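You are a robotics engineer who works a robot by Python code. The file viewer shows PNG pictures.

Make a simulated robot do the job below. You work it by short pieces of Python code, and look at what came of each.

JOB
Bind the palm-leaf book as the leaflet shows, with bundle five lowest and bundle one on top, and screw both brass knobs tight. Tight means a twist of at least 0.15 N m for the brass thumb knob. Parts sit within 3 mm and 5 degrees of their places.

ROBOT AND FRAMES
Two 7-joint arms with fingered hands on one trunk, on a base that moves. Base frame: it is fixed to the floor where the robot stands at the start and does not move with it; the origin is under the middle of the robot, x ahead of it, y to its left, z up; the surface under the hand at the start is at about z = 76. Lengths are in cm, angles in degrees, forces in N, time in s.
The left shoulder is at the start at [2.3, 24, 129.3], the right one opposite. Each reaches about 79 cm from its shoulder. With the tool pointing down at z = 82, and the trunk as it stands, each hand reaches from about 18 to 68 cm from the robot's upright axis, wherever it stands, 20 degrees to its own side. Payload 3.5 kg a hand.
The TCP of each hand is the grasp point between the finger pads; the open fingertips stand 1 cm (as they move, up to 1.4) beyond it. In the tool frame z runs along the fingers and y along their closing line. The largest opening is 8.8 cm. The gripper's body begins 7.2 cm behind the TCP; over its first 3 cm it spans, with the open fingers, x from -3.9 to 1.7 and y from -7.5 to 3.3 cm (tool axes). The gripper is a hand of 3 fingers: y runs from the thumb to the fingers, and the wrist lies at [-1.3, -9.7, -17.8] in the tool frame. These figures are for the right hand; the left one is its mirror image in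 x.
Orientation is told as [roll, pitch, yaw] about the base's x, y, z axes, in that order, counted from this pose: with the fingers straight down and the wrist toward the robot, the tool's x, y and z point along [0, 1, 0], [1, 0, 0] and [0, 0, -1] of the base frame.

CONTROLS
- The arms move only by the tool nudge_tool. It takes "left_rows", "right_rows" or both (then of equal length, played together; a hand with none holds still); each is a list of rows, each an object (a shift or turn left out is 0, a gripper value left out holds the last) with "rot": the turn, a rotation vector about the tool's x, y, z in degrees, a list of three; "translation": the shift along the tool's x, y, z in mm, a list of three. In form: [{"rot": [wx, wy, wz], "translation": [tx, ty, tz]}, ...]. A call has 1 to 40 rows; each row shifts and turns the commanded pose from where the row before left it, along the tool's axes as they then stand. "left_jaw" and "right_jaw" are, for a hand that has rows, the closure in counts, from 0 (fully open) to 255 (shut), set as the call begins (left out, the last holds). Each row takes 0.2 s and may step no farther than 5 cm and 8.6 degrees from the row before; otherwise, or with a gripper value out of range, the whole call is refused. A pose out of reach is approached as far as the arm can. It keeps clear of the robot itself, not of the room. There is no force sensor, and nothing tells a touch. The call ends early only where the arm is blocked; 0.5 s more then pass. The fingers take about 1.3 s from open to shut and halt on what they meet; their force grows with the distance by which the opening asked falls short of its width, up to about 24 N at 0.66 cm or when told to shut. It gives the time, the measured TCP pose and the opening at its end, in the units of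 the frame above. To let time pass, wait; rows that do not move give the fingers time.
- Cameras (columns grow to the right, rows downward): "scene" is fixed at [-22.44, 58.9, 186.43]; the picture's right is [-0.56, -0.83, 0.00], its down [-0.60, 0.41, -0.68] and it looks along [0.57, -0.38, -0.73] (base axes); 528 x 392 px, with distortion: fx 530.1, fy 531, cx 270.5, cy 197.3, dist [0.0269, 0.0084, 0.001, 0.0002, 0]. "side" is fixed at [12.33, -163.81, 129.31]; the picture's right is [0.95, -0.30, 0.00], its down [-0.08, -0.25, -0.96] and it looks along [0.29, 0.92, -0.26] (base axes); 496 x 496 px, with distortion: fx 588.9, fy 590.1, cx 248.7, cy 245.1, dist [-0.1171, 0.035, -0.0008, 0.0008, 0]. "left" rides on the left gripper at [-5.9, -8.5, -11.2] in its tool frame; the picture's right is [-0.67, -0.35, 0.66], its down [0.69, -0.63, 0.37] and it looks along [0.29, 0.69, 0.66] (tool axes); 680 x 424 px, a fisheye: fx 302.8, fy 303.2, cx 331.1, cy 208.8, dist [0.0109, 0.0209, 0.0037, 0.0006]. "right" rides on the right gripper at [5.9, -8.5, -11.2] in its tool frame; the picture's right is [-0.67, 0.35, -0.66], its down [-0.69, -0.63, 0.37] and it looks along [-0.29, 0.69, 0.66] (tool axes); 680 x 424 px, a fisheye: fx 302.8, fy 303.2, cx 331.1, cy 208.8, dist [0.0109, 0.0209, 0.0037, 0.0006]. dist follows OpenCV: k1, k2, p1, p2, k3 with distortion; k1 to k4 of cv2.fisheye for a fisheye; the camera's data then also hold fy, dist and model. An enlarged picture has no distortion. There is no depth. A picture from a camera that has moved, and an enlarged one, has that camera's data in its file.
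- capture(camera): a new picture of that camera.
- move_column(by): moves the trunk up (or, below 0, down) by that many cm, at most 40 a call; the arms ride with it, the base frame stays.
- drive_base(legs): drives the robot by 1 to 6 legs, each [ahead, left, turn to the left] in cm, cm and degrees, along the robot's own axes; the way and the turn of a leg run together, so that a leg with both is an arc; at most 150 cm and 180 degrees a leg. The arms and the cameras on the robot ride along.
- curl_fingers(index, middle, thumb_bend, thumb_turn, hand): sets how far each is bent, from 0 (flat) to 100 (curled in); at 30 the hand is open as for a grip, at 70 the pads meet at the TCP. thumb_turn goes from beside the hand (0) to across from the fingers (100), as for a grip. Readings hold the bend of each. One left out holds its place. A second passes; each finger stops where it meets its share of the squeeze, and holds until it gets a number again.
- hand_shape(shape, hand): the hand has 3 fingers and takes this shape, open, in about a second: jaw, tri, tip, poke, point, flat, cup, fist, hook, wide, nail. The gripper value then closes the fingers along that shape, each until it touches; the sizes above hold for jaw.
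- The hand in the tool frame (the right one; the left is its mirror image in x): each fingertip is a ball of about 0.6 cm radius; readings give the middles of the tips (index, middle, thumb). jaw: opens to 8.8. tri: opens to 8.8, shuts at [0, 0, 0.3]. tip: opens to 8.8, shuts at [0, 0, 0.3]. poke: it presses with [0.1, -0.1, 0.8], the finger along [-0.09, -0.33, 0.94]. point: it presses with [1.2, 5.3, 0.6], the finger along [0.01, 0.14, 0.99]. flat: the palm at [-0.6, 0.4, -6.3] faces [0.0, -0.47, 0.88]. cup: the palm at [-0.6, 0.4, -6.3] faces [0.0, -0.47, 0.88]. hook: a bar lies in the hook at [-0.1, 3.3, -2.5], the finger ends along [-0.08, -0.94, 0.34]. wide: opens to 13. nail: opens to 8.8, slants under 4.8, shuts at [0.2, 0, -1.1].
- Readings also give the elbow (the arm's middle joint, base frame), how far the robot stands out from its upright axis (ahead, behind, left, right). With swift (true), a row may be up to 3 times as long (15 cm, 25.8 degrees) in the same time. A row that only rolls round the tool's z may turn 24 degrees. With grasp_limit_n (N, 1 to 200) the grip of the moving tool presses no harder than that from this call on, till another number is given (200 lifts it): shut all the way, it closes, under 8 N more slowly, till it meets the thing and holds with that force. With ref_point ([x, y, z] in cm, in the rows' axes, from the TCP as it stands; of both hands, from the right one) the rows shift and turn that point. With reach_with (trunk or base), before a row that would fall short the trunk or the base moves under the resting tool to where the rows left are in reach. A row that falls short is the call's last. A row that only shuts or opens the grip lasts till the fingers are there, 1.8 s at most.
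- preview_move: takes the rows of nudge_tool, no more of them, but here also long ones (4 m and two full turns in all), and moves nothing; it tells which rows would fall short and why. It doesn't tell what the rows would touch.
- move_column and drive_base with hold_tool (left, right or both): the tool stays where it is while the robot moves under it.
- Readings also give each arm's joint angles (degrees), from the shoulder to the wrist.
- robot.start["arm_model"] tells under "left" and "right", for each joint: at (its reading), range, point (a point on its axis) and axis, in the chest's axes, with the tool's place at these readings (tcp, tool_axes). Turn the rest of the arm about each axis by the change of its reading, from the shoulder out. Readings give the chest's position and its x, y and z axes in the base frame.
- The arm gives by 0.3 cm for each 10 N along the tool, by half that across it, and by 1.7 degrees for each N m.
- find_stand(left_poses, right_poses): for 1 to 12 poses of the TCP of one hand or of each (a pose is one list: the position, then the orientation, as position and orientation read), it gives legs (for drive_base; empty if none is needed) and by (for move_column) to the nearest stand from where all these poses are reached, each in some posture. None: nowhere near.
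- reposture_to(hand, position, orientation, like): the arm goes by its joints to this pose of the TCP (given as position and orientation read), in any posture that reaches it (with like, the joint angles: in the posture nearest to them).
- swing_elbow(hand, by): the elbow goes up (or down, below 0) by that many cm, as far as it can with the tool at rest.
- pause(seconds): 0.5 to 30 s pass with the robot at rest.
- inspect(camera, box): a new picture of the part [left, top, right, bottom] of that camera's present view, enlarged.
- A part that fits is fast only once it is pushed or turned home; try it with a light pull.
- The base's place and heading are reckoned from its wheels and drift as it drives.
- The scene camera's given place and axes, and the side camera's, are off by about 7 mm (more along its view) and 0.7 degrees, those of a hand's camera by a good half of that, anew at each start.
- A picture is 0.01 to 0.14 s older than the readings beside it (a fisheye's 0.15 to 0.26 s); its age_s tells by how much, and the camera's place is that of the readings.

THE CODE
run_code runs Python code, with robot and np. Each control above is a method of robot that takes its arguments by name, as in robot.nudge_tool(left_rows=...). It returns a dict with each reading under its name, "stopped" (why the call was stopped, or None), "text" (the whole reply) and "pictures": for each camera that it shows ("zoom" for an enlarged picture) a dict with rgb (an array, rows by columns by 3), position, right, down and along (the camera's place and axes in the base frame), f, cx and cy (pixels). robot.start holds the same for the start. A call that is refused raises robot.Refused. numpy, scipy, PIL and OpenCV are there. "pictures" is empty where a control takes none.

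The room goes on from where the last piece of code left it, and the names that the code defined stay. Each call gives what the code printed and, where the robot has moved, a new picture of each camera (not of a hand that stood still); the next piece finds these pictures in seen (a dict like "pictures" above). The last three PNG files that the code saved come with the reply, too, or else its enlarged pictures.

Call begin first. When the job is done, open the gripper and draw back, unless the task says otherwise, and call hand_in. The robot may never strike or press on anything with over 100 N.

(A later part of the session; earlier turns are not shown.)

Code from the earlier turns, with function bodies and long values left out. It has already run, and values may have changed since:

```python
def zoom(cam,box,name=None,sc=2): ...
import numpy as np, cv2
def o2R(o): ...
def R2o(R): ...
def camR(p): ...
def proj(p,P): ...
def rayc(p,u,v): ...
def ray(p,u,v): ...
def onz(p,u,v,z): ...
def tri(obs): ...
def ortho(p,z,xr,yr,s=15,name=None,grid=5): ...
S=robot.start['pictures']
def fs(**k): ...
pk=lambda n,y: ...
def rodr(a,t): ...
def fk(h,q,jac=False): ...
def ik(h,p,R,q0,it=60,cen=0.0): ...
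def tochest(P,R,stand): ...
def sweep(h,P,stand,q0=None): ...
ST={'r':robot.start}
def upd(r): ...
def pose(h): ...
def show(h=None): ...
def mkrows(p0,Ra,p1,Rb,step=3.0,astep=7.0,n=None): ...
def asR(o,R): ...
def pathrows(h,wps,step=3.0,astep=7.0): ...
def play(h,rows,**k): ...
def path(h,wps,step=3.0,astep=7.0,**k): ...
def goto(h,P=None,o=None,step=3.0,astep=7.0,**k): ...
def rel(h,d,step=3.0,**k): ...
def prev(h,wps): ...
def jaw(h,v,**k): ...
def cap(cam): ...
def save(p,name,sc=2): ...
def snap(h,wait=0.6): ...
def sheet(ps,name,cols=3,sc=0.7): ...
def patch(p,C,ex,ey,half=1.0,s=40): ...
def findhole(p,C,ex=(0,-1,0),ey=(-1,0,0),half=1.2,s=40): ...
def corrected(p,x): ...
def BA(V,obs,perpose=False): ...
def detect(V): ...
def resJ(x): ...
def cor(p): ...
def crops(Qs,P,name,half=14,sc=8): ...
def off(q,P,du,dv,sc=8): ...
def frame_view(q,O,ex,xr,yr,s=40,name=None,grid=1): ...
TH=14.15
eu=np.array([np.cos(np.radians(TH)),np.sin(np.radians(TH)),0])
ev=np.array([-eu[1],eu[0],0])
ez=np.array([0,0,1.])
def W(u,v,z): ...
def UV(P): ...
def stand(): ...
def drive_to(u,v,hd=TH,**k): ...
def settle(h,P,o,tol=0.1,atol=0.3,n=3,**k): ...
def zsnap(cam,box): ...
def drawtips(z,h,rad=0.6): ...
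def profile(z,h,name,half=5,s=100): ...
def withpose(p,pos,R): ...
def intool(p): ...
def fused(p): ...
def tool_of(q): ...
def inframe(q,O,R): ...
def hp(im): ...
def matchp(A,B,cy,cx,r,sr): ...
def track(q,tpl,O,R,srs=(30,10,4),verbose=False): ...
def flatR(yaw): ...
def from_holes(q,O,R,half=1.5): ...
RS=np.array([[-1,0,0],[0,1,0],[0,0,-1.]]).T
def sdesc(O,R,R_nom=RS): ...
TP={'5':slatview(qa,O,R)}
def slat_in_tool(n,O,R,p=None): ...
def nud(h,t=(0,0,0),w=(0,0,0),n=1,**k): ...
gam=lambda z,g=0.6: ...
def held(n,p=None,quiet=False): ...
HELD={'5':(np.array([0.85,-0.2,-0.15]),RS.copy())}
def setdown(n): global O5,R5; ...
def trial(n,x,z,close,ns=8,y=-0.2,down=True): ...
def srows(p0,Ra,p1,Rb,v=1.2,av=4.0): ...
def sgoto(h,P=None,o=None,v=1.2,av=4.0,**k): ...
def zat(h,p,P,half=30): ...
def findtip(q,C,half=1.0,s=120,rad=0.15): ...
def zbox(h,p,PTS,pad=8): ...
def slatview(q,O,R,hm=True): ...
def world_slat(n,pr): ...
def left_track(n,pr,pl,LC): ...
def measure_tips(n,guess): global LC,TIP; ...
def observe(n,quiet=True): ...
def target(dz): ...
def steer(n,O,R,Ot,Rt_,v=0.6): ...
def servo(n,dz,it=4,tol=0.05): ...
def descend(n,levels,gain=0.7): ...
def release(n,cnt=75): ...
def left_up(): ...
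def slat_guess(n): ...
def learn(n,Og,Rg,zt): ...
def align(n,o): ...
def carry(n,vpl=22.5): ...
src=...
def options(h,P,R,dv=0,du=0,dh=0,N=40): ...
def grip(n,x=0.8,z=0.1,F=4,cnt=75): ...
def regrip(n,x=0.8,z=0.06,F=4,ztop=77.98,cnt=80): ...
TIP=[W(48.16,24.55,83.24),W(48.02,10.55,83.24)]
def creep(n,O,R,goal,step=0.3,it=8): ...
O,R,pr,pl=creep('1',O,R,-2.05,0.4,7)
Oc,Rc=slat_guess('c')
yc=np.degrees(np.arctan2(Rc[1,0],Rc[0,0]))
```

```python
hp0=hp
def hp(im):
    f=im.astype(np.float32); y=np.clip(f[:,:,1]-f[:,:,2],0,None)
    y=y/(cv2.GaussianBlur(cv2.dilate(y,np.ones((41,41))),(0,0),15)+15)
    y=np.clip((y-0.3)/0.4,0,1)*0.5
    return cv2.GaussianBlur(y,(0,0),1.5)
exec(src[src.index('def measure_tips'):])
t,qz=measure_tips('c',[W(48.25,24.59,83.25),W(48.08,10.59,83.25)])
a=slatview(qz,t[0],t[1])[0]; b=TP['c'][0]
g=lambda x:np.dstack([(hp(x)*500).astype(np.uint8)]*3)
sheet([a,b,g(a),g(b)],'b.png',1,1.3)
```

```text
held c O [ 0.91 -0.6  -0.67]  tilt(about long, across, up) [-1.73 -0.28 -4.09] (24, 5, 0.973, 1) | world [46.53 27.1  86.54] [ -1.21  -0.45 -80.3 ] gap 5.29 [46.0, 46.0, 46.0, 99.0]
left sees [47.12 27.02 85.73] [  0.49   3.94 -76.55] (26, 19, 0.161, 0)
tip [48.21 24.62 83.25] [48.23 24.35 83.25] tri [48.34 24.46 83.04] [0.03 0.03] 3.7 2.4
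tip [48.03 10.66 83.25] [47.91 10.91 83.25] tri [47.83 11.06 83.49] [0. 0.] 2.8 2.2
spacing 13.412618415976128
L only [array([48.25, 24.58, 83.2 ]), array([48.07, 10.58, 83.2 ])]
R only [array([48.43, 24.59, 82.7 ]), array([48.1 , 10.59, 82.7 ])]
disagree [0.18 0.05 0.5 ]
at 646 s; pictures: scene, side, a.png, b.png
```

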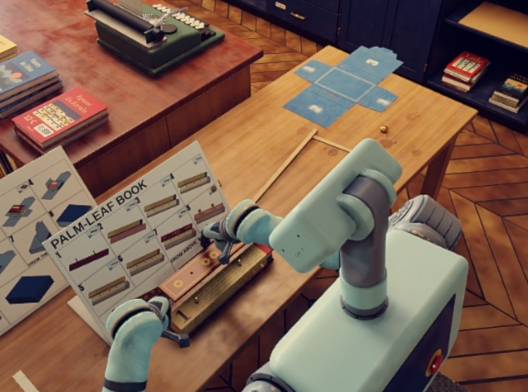

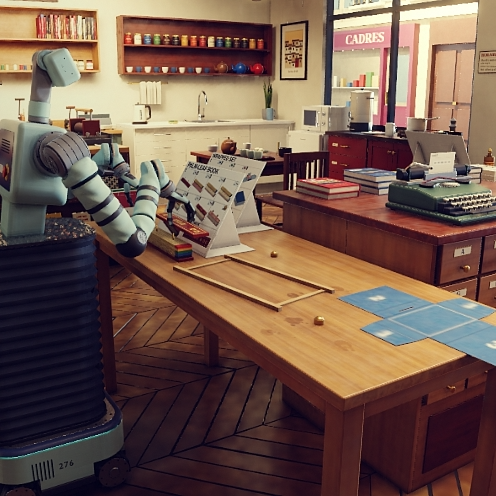

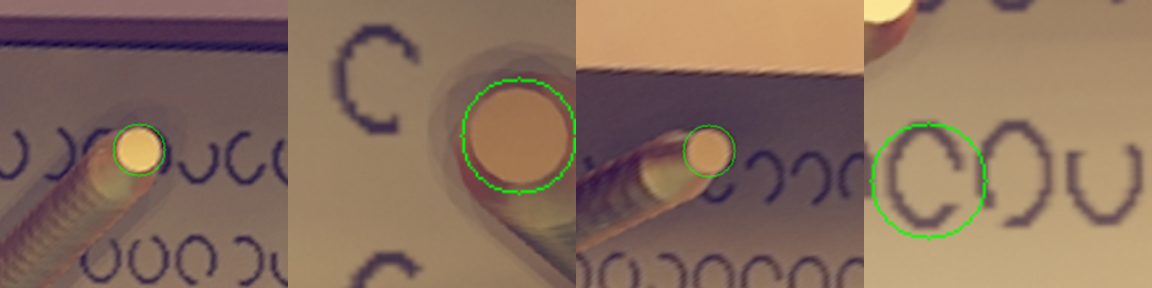

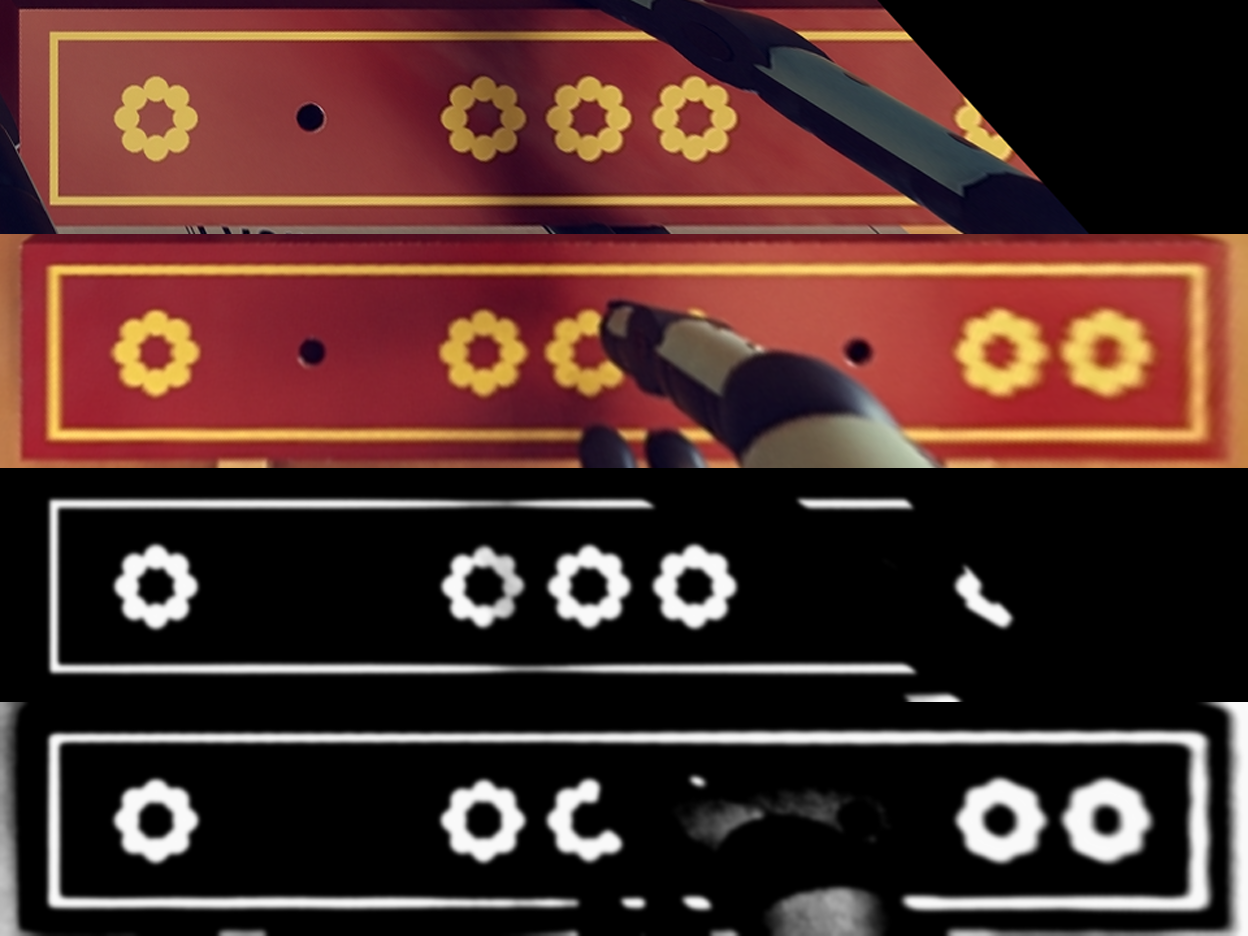

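```python
hpy=hp; hp=hp0
HELD['c']=(np.array([0.8,-0.1,0.02]),RS.copy())
pr=held('c'); pl=snap('left',0); O,R=world_slat('c',pr); qr=fused(pr); ql=fused(pl)
vs=[];PR=[];PL=[]
for T in (W(48.25,24.58,83.25),W(48.07,10.58,83.25)):
    zl=withpose(zat('left',pl,T),ql['position'],camR(ql)); Pl,v,s1=findtip(zl,T,0.5); vs.append(cv2.resize(v,(240,240))); PL.append(Pl)
    zr=withpose(zat('right',pr,T),qr['position'],camR(qr)); Pr,v,s2=findtip(zr,T,0.36); vs.append(cv2.resize(v,(240,240))); PR.append(Pr)
EL,ER=[[c+(x-c)*14/np.linalg.norm(Q[0]-Q[1]) for x in Q] for Q,c in ((PL,ql['position']),(PR,qr['position']))]
print('L',[UV(x) for x in EL]); print('R',[UV(x) for x in ER]); sheet(vs,'a.png',4,1.2)
```

```text
held c O [ 0.8  -0.06  0.01]  tilt(about long, across, up) [-0.25  2.78 -0.4 ] (46, 41, 0.141, 17) | world [47.08 27.12 85.87] [  0.24   2.64 -76.59] gap 5.29 [46.0, 45.0, 46.0, 99.0]
L [array([48.25, 24.58, 83.2 ]), array([48.07, 10.58, 83.2 ])]
R [array([48.24, 24.63, 83.39]), array([48.04, 10.63, 83.39])]
at 646 s; pictures: scene, side, a.png
```

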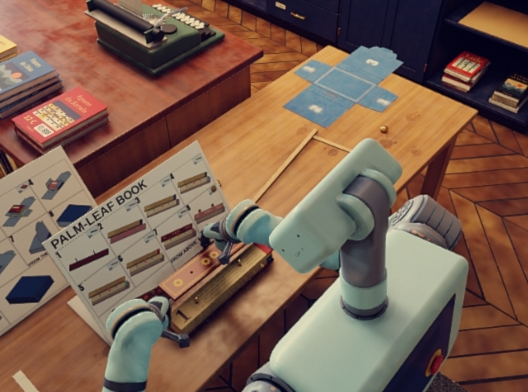

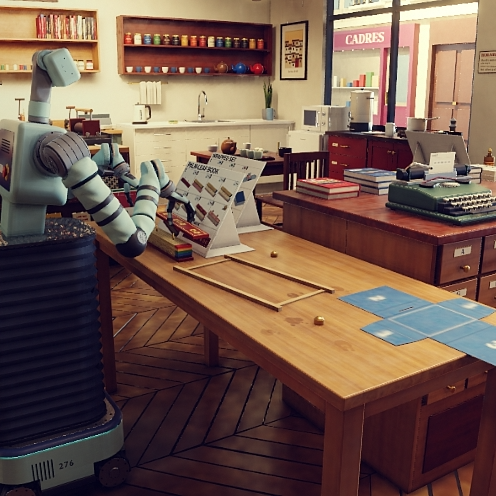

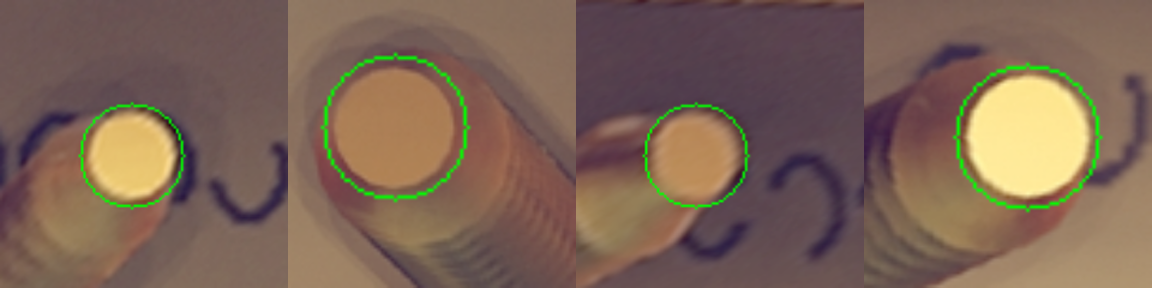

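```python
TIP=[W(48.24,24.60,83.28),W(48.05,10.60,83.28)]; LC=(ql['position']+[0,0,0.08],camR(ql))
lt0=left_track
def left_track(n,pr,pl,LC):
    global hp
    hp=hpy
    try: return lt0(n,pr,pl,LC)
    finally: hp=hp0
O,R,pr,pl=observe('c'); O,R=world_slat('c',pr)
Ot,Rt_=target(2.7); P,Rr=pose('right'); sgoto('right',P+Ot-O,TH-0.8+0.1,v=0.6)
for i in range(3): O,R,pr,pl=observe('c')
save(pl,'a.png',1)
```

```text
hole-tip L [ 4.12 -2.92  3.  ] R [ 4.16 -2.88  2.08] roll 0.5 | by arm [ 4.13 -2.83  3.06] [ 4.14 -2.8   2.15] (27, 19) | hand [ 0.79 -0.06 -0.01] [-0.17  3.86 -0.41]
hole-tip L [-0.17 -0.03  2.89] R [ 0.01 -0.03  2.51] roll -0.5 | by arm [-0.07 -0.05  2.95] [ 0.1  -0.05  2.6 ] (27, 21) | hand [ 0.79 -0.07 -0.  ] [-0.36  1.61  0.16]
hole-tip L [-0.17 -0.03  2.89] R [ 0.01 -0.03  2.51] roll -0.5 | by arm [-0.06 -0.06  2.95] [ 0.1  -0.05  2.6 ] (27, 21) | hand [ 0.79 -0.07  0.  ] [-0.37  1.6   0.16]
hole-tip L [0.04 0.01 2.87] R [-0.12  0.02  2.49] roll -0.3 | by arm [0.12 0.02 2.94] [-0.04  0.03  2.57] (27, 20) | hand [ 0.86 -0.05  0.01] [-0.19  1.69 -1.18]
at 652 s; pictures: scene, right, side, a.png
```

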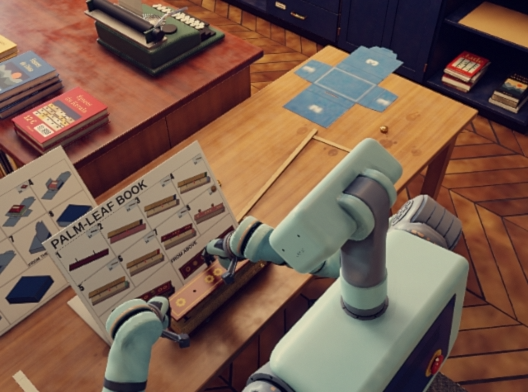

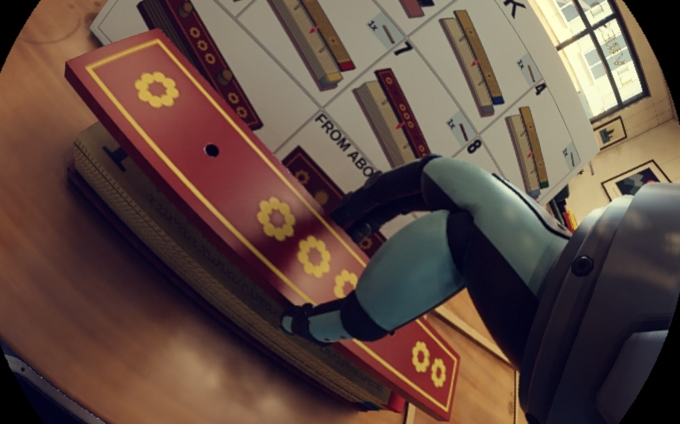

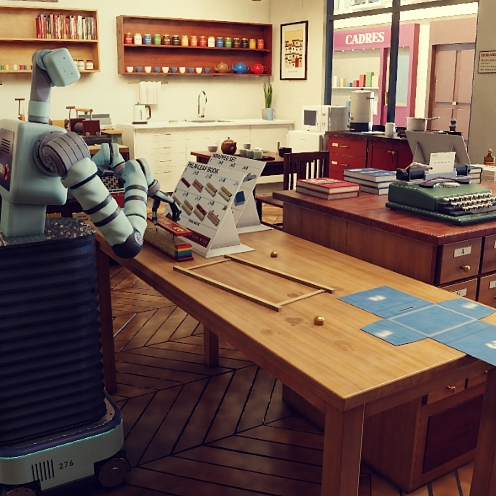

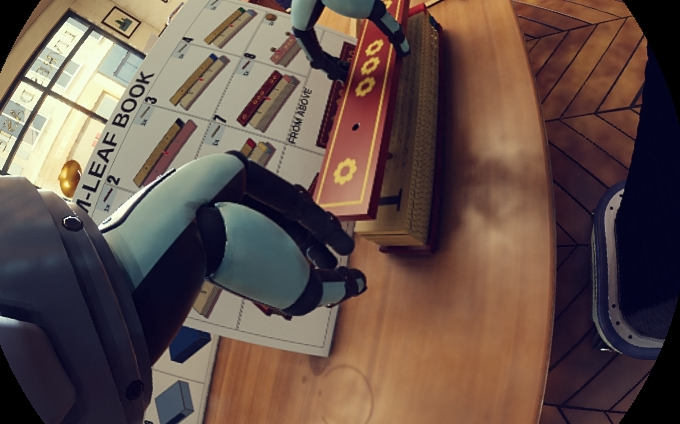

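```python
O,R,pr,pl=creep('c',O,R,1.5,0.6,3)
O,R,pr,pl=creep('c',O,R,-0.2,0.28,7)
save(gam(zat('left',pl,TIP[0]-[0,0,1],60),0.7),'a.png',1.0)
```

```text
hole-tip L [-0.08 -0.05  2.28] R [-0.01 -0.04  1.92] roll -0.1 | by arm [-0.03 -0.03  2.3 ] [-0.01 -0.03  1.98] (27, 21) | hand [ 0.82 -0.07  0.02] [ 0.01  1.48 -0.35]
hole-tip L [-0.03 -0.01  1.57] R [ 0.02 -0.01  1.23] roll -0.0 | by arm [-0.03  0.11  1.66] [-0.01  0.12  1.33] (27, 21) | hand [ 0.82 -0.07  0.02] [ 0.03  1.52 -0.34]
hole-tip L [-0.16 -0.05  1.33] R [ 0.15 -0.05  1.  ] roll 0.0 | by arm [-0.1  -0.02  1.32] [ 0.15 -0.01  1.03] (27, 21) | hand [ 0.77 -0.09  0.04] [0.23 1.34 0.61]
hole-tip L [-0.11 -0.03  0.97] R [-0.06 -0.02  0.57] roll 0.1 | by arm [-0.05 -0.07  1.  ] [-0.04 -0.07  0.64] (27, 21) | hand [ 0.79 -0.08  0.04] [0.2  1.68 0.13]
hole-tip L [ 0.06 -0.    0.75] R [0.07 0.01 0.28] roll 0.2 | by arm [0.14 0.09 0.75] [0.12 0.1  0.31] (27, 21) | hand [ 0.79 -0.09  0.03] [0.21 1.82 0.25]
hole-tip L [-0.04  0.01  0.48] R [-0.06  0.02  0.06] roll 0.2 | by arm [0.06 0.04 0.57] [-0.01  0.05  0.19] (27, 21) | hand [ 0.79 -0.08  0.04] [0.29 1.57 0.12]
hole-tip L [-0.01  0.    0.24] R [-0.02  0.01 -0.17] roll 0.2 | by arm [0.07 0.   0.22] [ 0.01  0.01 -0.13] (27, 21) | hand [ 0.79 -0.08  0.04] [0.34 1.46 0.11]
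hole-tip L [0.04 0.04 0.16] R [ 0.1   0.05 -0.4 ] roll -0.5 | by arm [0.16 0.02 0.15] [ 0.18  0.03 -0.38] (27, 21) | hand [ 0.81 -0.09  0.  ] [-0.49  2.1   0.33]
at 663 s; pictures: scene, right, side, a.png
```

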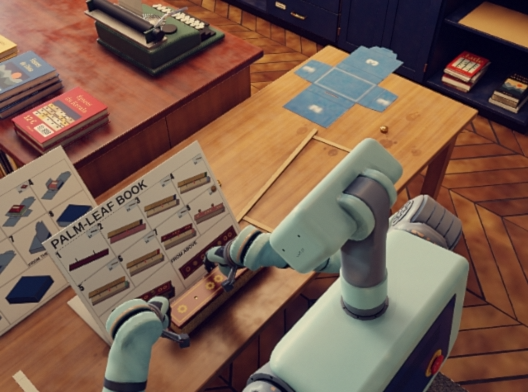

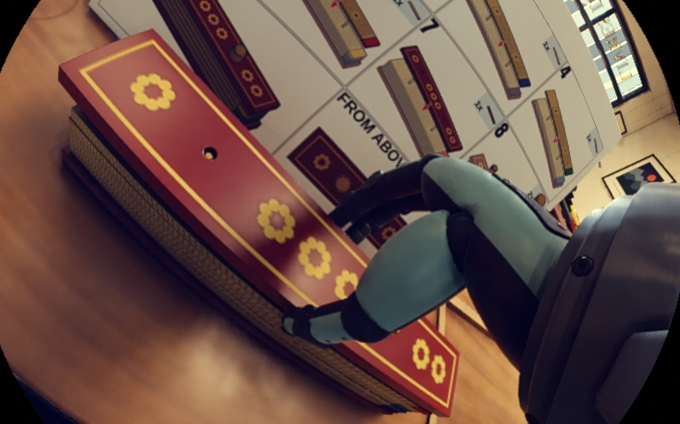

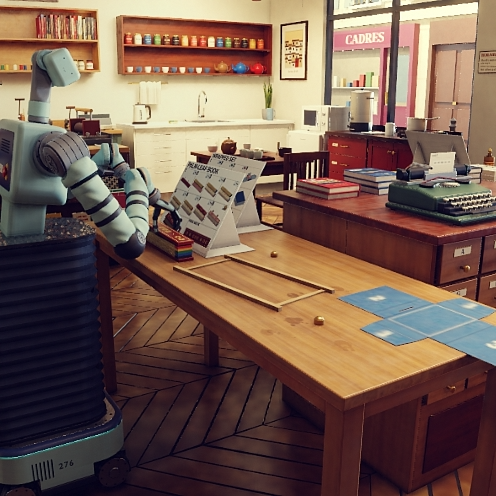

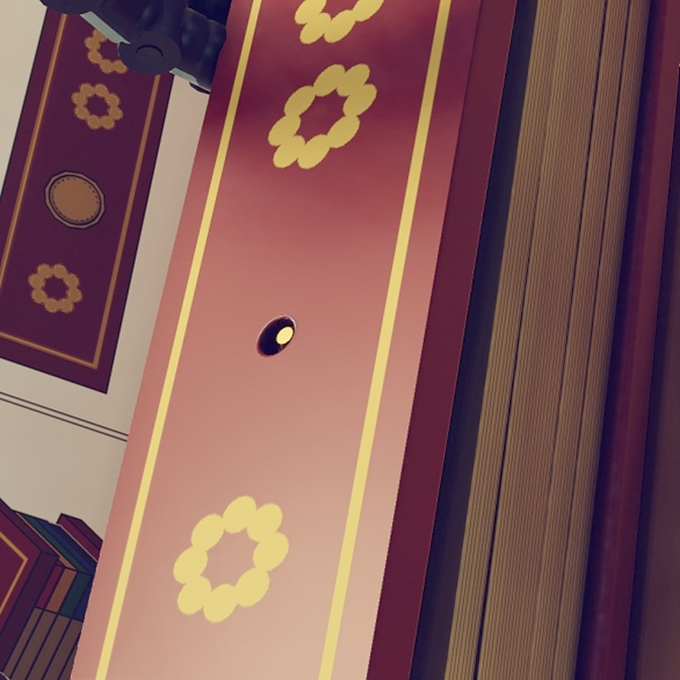

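```python
O,R,pr,pl=creep('c',O,R,-1.1,0.3,5)
assert O[2]-TIP[0][2]<-0.85
hp=hpy
try: t=release('c',cnt=52)
finally: hp=hp0
```

```text
hole-tip L [ 0.05 -0.03 -0.14] R [-0.03 -0.02 -0.73] roll -0.4 | by arm [ 0.05  0.01 -0.16] [-0.09  0.03 -0.72] (27, 21) | hand [ 0.8  -0.07  0.01] [-0.37  2.27 -0.18]
hole-tip L [-0.15 -0.08 -0.49] R [-0.07 -0.07 -0.89] roll -0.4 | by arm [-0.04 -0.11 -0.52] [-0.01 -0.1  -0.89] (27, 21) | hand [ 0.76 -0.08  0.04] [-0.29  1.46  0.45]
hole-tip L [-0.01  0.02 -1.08] R [ 0.09  0.02 -1.13] roll 0.1 | by arm [ 0.08  0.11 -1.03] [ 0.12  0.11 -1.04] (27, 21) | hand [ 0.77 -0.07  0.06] [-0.01 -0.02  0.54]
rests: hole-tip [-0.    0.   -1.08] [ 0.1   0.   -1.14] [  0.03   0.26 -76.2 ] (35, 26, 0.197, 5)
at 670 s; pictures: scene, right, side, a.png
```

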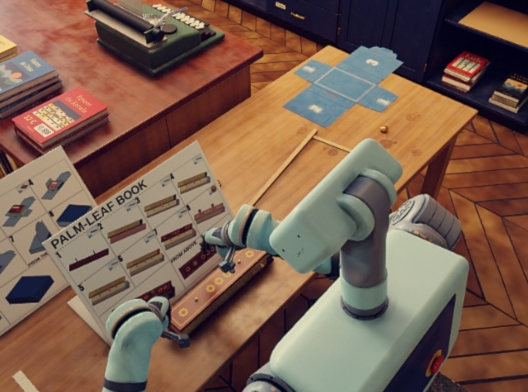

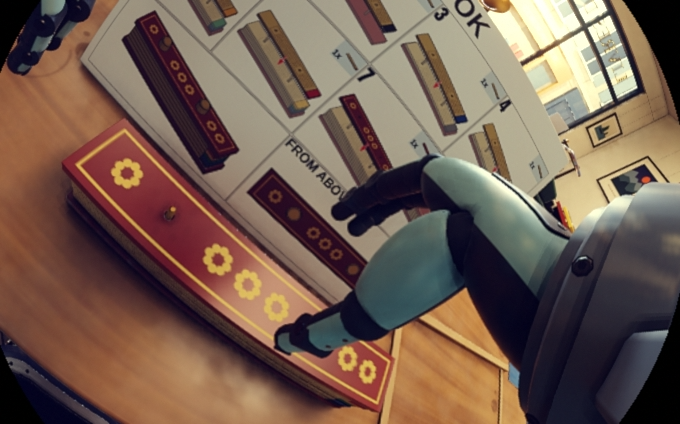

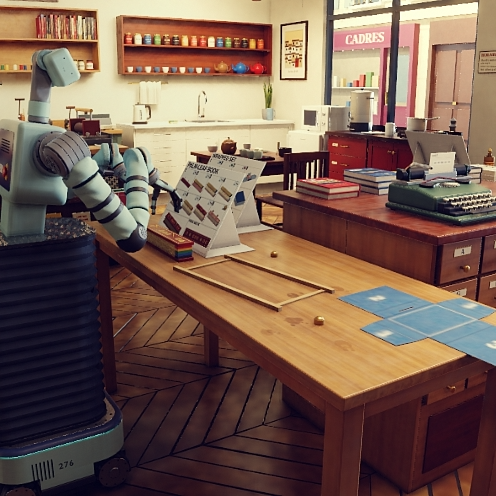

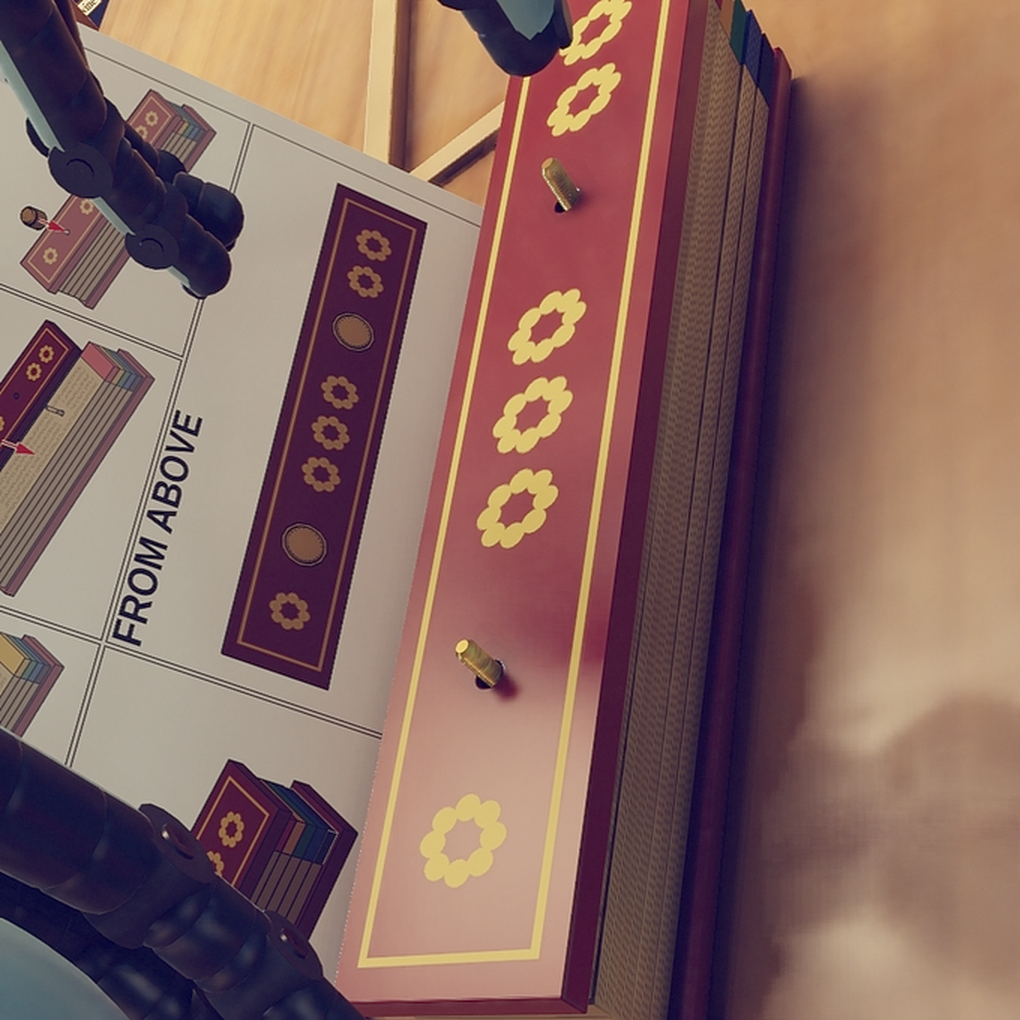

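```python
left_up(); sgoto('right',W(50,4,91),TH,v=3)
drive_to(4.5,-40)
sgoto('right',W(50,-62,86),TH,v=3); show()
KV=[snap('right')]; save(KV[0],'a.png',1.5)
```

```text
stand [  4.   -37.72  14.3 ]
left [49.31, -11.01, 95.89] [0.1, 0.0, -34.1] gap 0.84 q [40.8, 47.3, -13.5, 134.2, 102.6, -114.0, 52.6] elb [25.97, 12.0, 96.46]
right [63.87, -48.13, 85.8] [0.0, 0.0, 14.1] gap 7.17 q [22.1, 34.7, -8.5, 128.3, 62.9, -117.8, 71.3] elb [38.77, -70.05, 88.64]
at 679 s; pictures: scene, right, left, side, a.png
```

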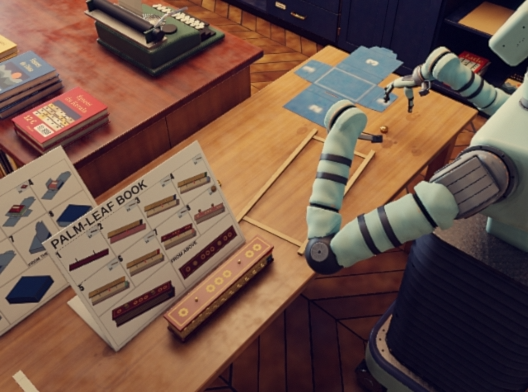

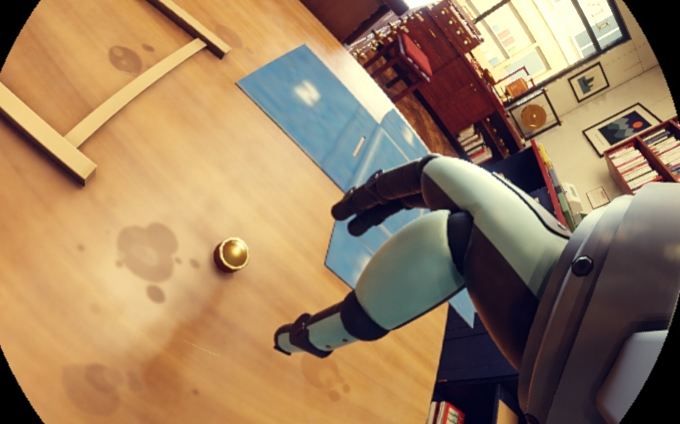

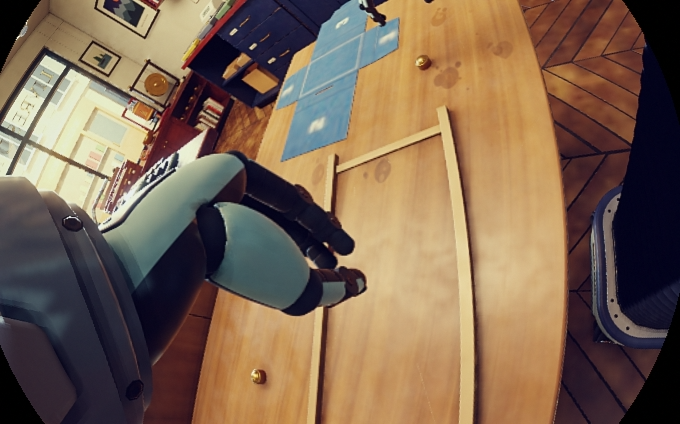

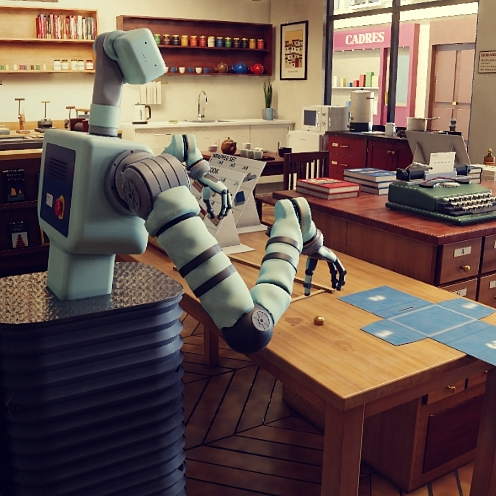

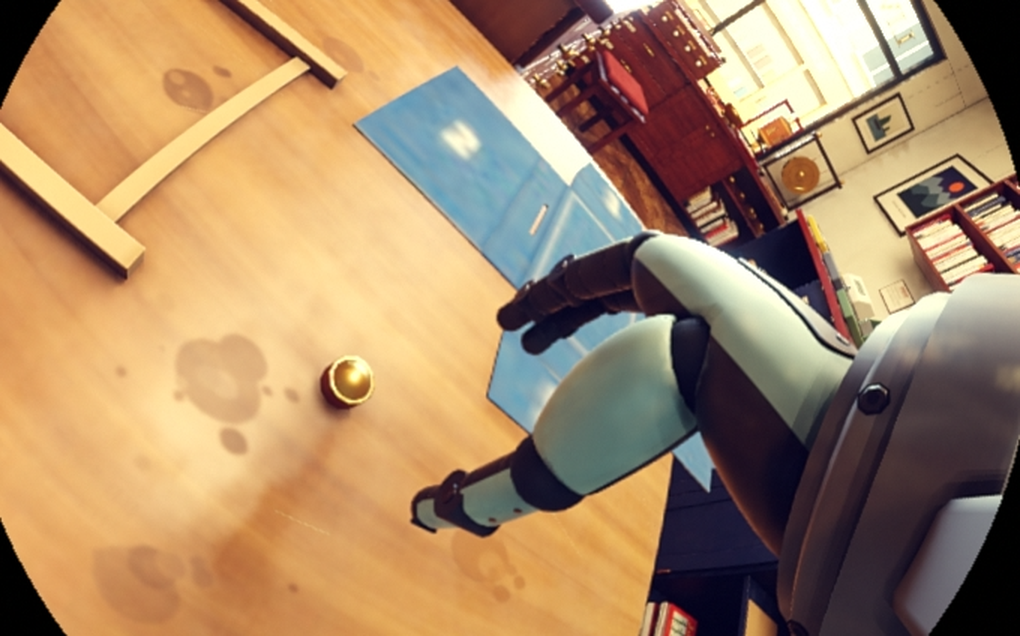

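```python
pr=KV[0]; pl=snap('left',0)
K,e=tri([(fused(pr),233,253),(fused(pl),422,61)]); print(K,UV(K),e)
zr=zat('right',pr,K,35); zl=zat('left',pl,K,25); z3=zsnap('side',[280,290,362,352])
def vview(q,C,half=2,s=150):
    d=C-q['position']; d[2]=0; d/=np.linalg.norm(d); ex=np.cross(d,ez)
    im,a,uv=patch(q,C,ex,-ez,half,s); return im
def gridded(im,s):
    im=(255*(im/255.)**0.7).astype(np.uint8); n=im.shape[0]; c=n//2
    for k in range(-4,5):
        x=int(c+k*s/2); cv2.line(im,(x,0),(x,n),(0,255,255) if k%2==0 else (0,150,150),1); cv2.line(im,(0,x),(n,x),(0,255,255) if k%2==0 else (0,150,150),1)
    return im
sheet([zr,zl],'a.png',2,1); save(z3,'b.png',1.6)
Kc=np.array([K[0],K[1],77.4])
sheet([gridded(patch(fused(z),Kc,-ev,-eu,2,150)[0],150) for z in (zr,zl)],'c.png',2,1)
```

```text
[ 64.69 -45.21  77.14] [ 51.68 -59.65  77.14] [0.07271936219798483, 0.07271936219800587]
at 679 s; pictures: a.png, b.png, c.png
```

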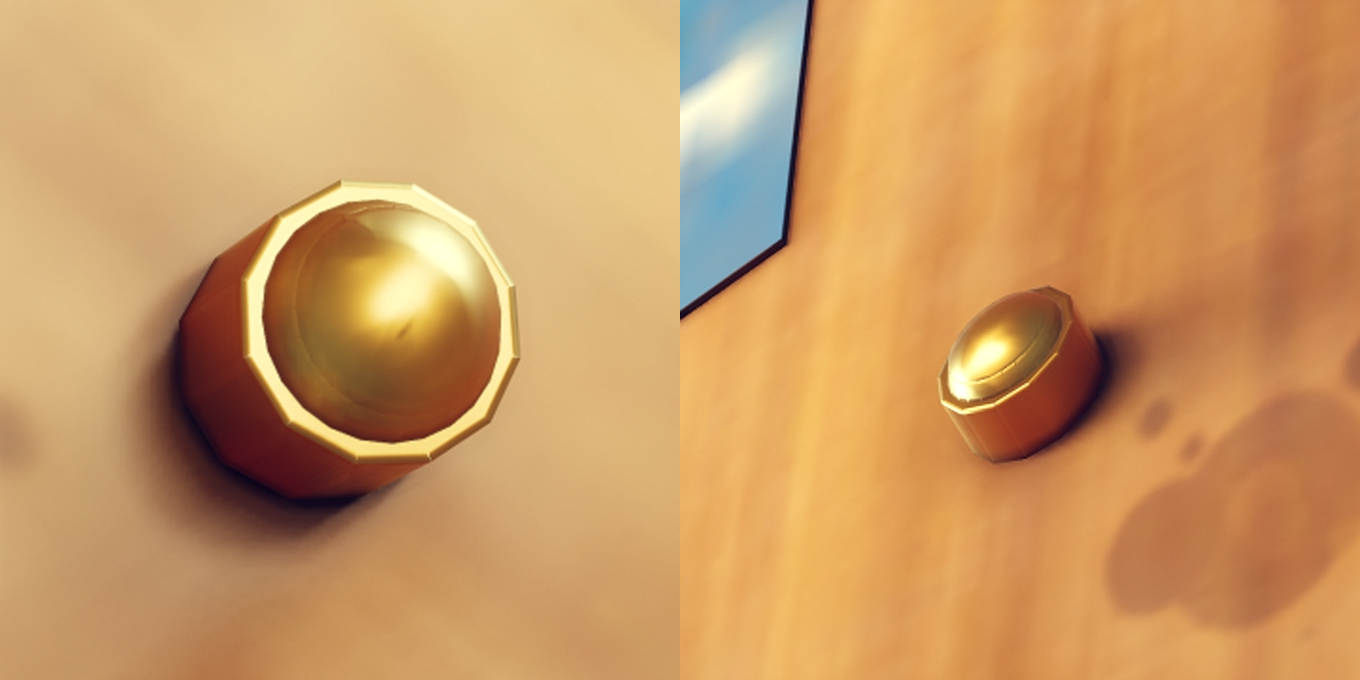

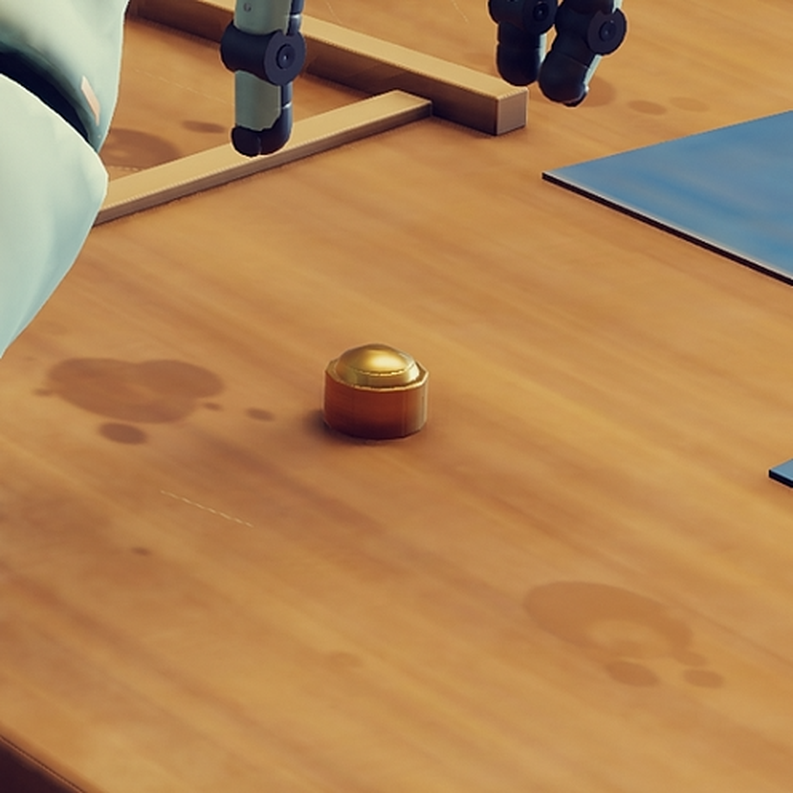

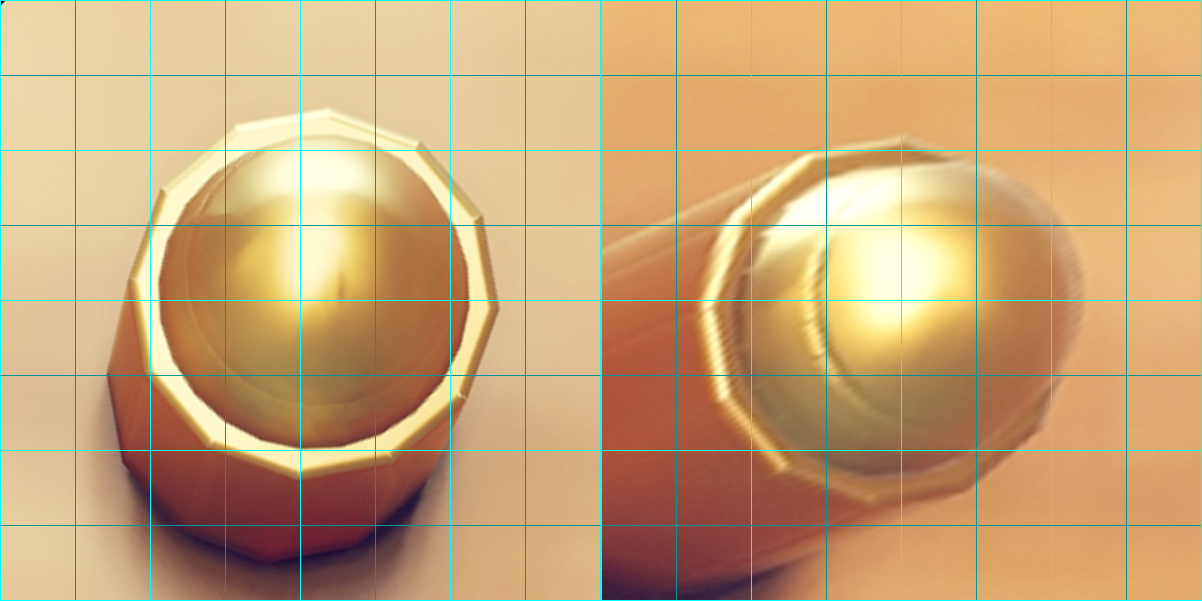

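```python
lib8=r'''
from scipy.ndimage import map_coordinates
from scipy.optimize import minimize
KR=1.21
def rimfit(q,C,ex,ey,search=0.5,s=100,scales=(1.0,)):
    """12-gon in the plane through C; returns centre, phase (deg, from ex toward ey), scale, score, picture"""
    half=KR+search+0.2; im,a,uv=patch(q,C,ex,ey,half,s); g=cv2.GaussianBlur(np.sqrt(im.astype(np.float32)),(0,0),1.2)
    gx=cv2.Sobel(g,cv2.CV_32F,1,0); gy=cv2.Sobel(g,cv2.CV_32F,0,1); n=len(a); c0=(n-1)/2
    def pts(ph,sc):
        t=np.radians(ph+15+30*np.arange(12)); N=np.stack([np.cos(t),np.sin(t)],1); T=np.stack([-N[:,1],N[:,0]],1)
        k=np.linspace(-0.9,0.9,7)*np.sin(np.radians(15))
        return ((N[:,None]*np.cos(np.radians(15))+T[:,None]*k[None,:,None])*KR*sc*s),N
    def Gn(N): return [np.sqrt(np.maximum(np.linalg.norm(gx*c+gy*d,axis=2)-np.linalg.norm(-gx*d+gy*c,axis=2),0)) for c,d in N]
    best=(-1,); m=int(search*s)
    for ph in np.arange(0,30,2.0):
        G=None
        for sc in scales:
            P,N=pts(ph,sc); G=G or Gn(N); acc=np.zeros((2*m+1,2*m+1),np.float32)
            for e in range(12):
                for x,y in P[e]:
                    j=int(round(c0+x));i=int(round(c0+y)); acc+=G[e][i-m:i+m+1,j-m:j+m+1]
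            i,j=np.unravel_index(acc.argmax(),acc.shape)
            if acc.max()/84>best[0]: best=(acc.max()/84,j-m,i-m,ph,sc)
    sco,x,y,ph,sc=best; X=np.array(C)+np.array(ex)*x/s+np.array(ey)*y/s
    v=(255*(im/255.)**0.6).astype(np.uint8)
    for t in np.radians(ph+30*np.arange(12)): cv2.circle(v,(int(round(c0+x+KR*sc*s*np.cos(t))),int(round(c0+y+KR*sc*s*np.sin(t)))),2,(0,255,0),-1)
    return X,ph,sc,float(sco),v
def ztool(h,C,half=45):
    q=intool(dict(S[h],hand=h)); uv=proj(q,C)[0]
    z=zsnap(h,[uv[0]-half,uv[1]-half,uv[0]+half,uv[1]+half]); return intool(z)
'''
open('lib8.py','w').write(lib8); exec(lib8)
KB=W(51.76,-59.78,77.24)
def knob_goal(K,yaw,o): R=o2R([0,0,yaw]); return K-R@np.array(o)
jaw('right',135); 
sgoto('right',knob_goal(KB,TH,(-0.15,0,2.6)),TH); pr=snap('right'); q=withpose(zat('right',pr,KB,45),fused(pr)['position'],camR(fused(pr)))
X,ph,sc,sco,v=rimfit(q,KB,-ev,-eu,0.4,scales=(0.98,0.99,1,1.01,1.02)); print(UV(X),ph,sc,sco); save(v,'a.png',2); show('right')
```

```text
[ 51.78 -59.78  77.24] 4.0 0.98 3.0254299640655518
right [64.47, -45.1, 80.14] [-0.1, 0.0, 14.1] gap 4.07 q [21.0, 31.0, -16.3, 120.6, 48.4, -104.9, 66.3] elb [37.7, -68.68, 87.32]
at 683 s; pictures: scene, right, side, a.png
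```

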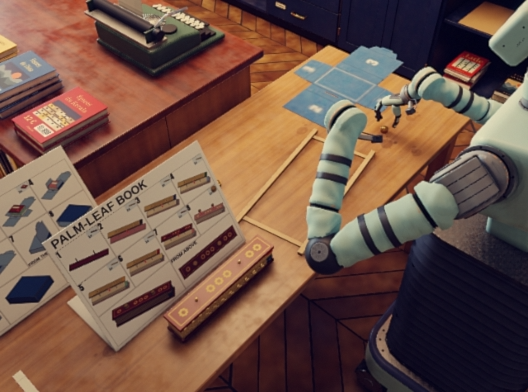

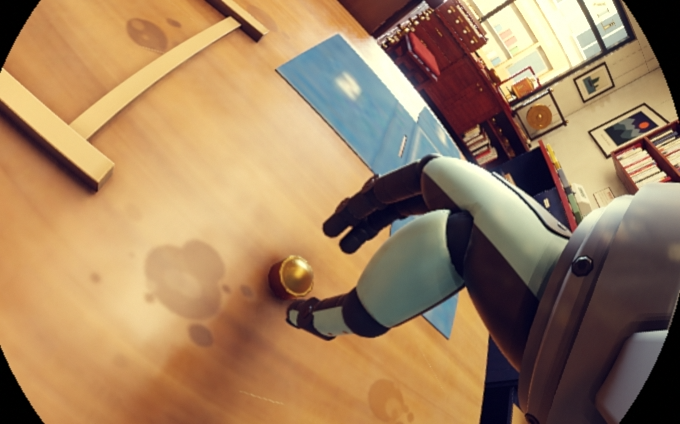

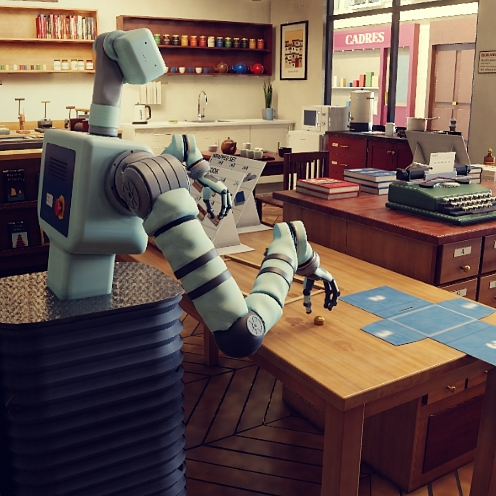

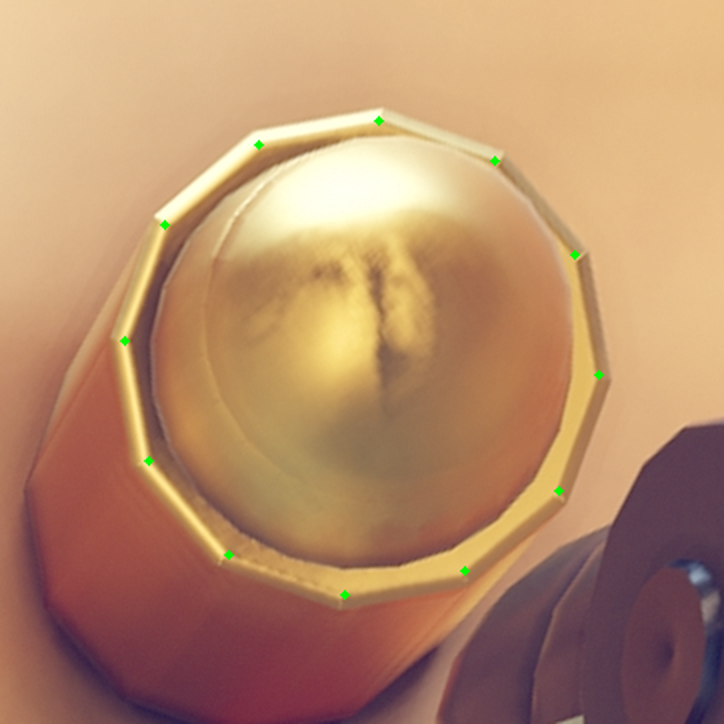

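```python
KR=1.18; KB=X.copy()
G=knob_goal(KB,TH+11,(-0.15,0.0,0.08)); sgoto('right',G+[0,0,0.8],TH+11); goto('right',G,TH+11,step=0.3); settle('right',G,TH+11,tol=0.08); show('right'); print(G)
def knob_in_tool(h='right',z=0.08,c=(-0.15,0),search=0.5):
    C=np.array([c[0],c[1],z]); q=ztool(h,C); X,ph,sc,sco,v=rimfit(q,C,(1,0,0),(0,1,0),search); print('knob in tool',X,'phase',ph,'score %.2f'%sco,'gap',ST['r'][h+'_finger_gap'],ST['r'][h+'_bend']); return X,ph,v
upd(robot.pause(seconds=0.5)); X,ph,v0=knob_in_tool()
jaw('right',255,grasp_limit_n=5); upd(robot.pause(seconds=0.6)); X,ph,v1=knob_in_tool(); print(ST['r']['right_fingertips'])
nud('right',(0,0,-0.6),n=3); upd(robot.pause(seconds=0.6)); X,ph,v2=knob_in_tool()
sheet([v0,v1,v2],'a.png',3,1.2); save(gam(zsnap('side',[280,280,362,342])),'b.png',1.6)
```

```text
right [64.59, -45.35, 77.27] [0.0, 0.0, 25.1] gap 4.07 q [19.1, 35.3, -17.9, 116.3, 49.9, -90.0, 51.1] elb [37.19, -70.88, 87.68]
[ 64.76 -45.17  77.32]
knob in tool [-0.11  0.18  0.08] phase 16.0 score 2.18 gap 4.07 [51.0, 51.0, 53.0, 100.0]
knob in tool [-0.18 -0.2   0.08] phase 14.0 score 1.35 gap 1.38 [63.0, 64.0, 61.0, 100.0]
[[0.62, 1.31, 0.44], [-0.93, 1.25, 0.4], [-0.02, -1.74, 0.28]]
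knob in tool [-0.17 -0.2   0.08] phase 14.0 score 1.43 gap 1.37 [63.0, 64.0, 61.0, 100.0]
at 690 s; pictures: scene, right, side, a.png, b.png
```

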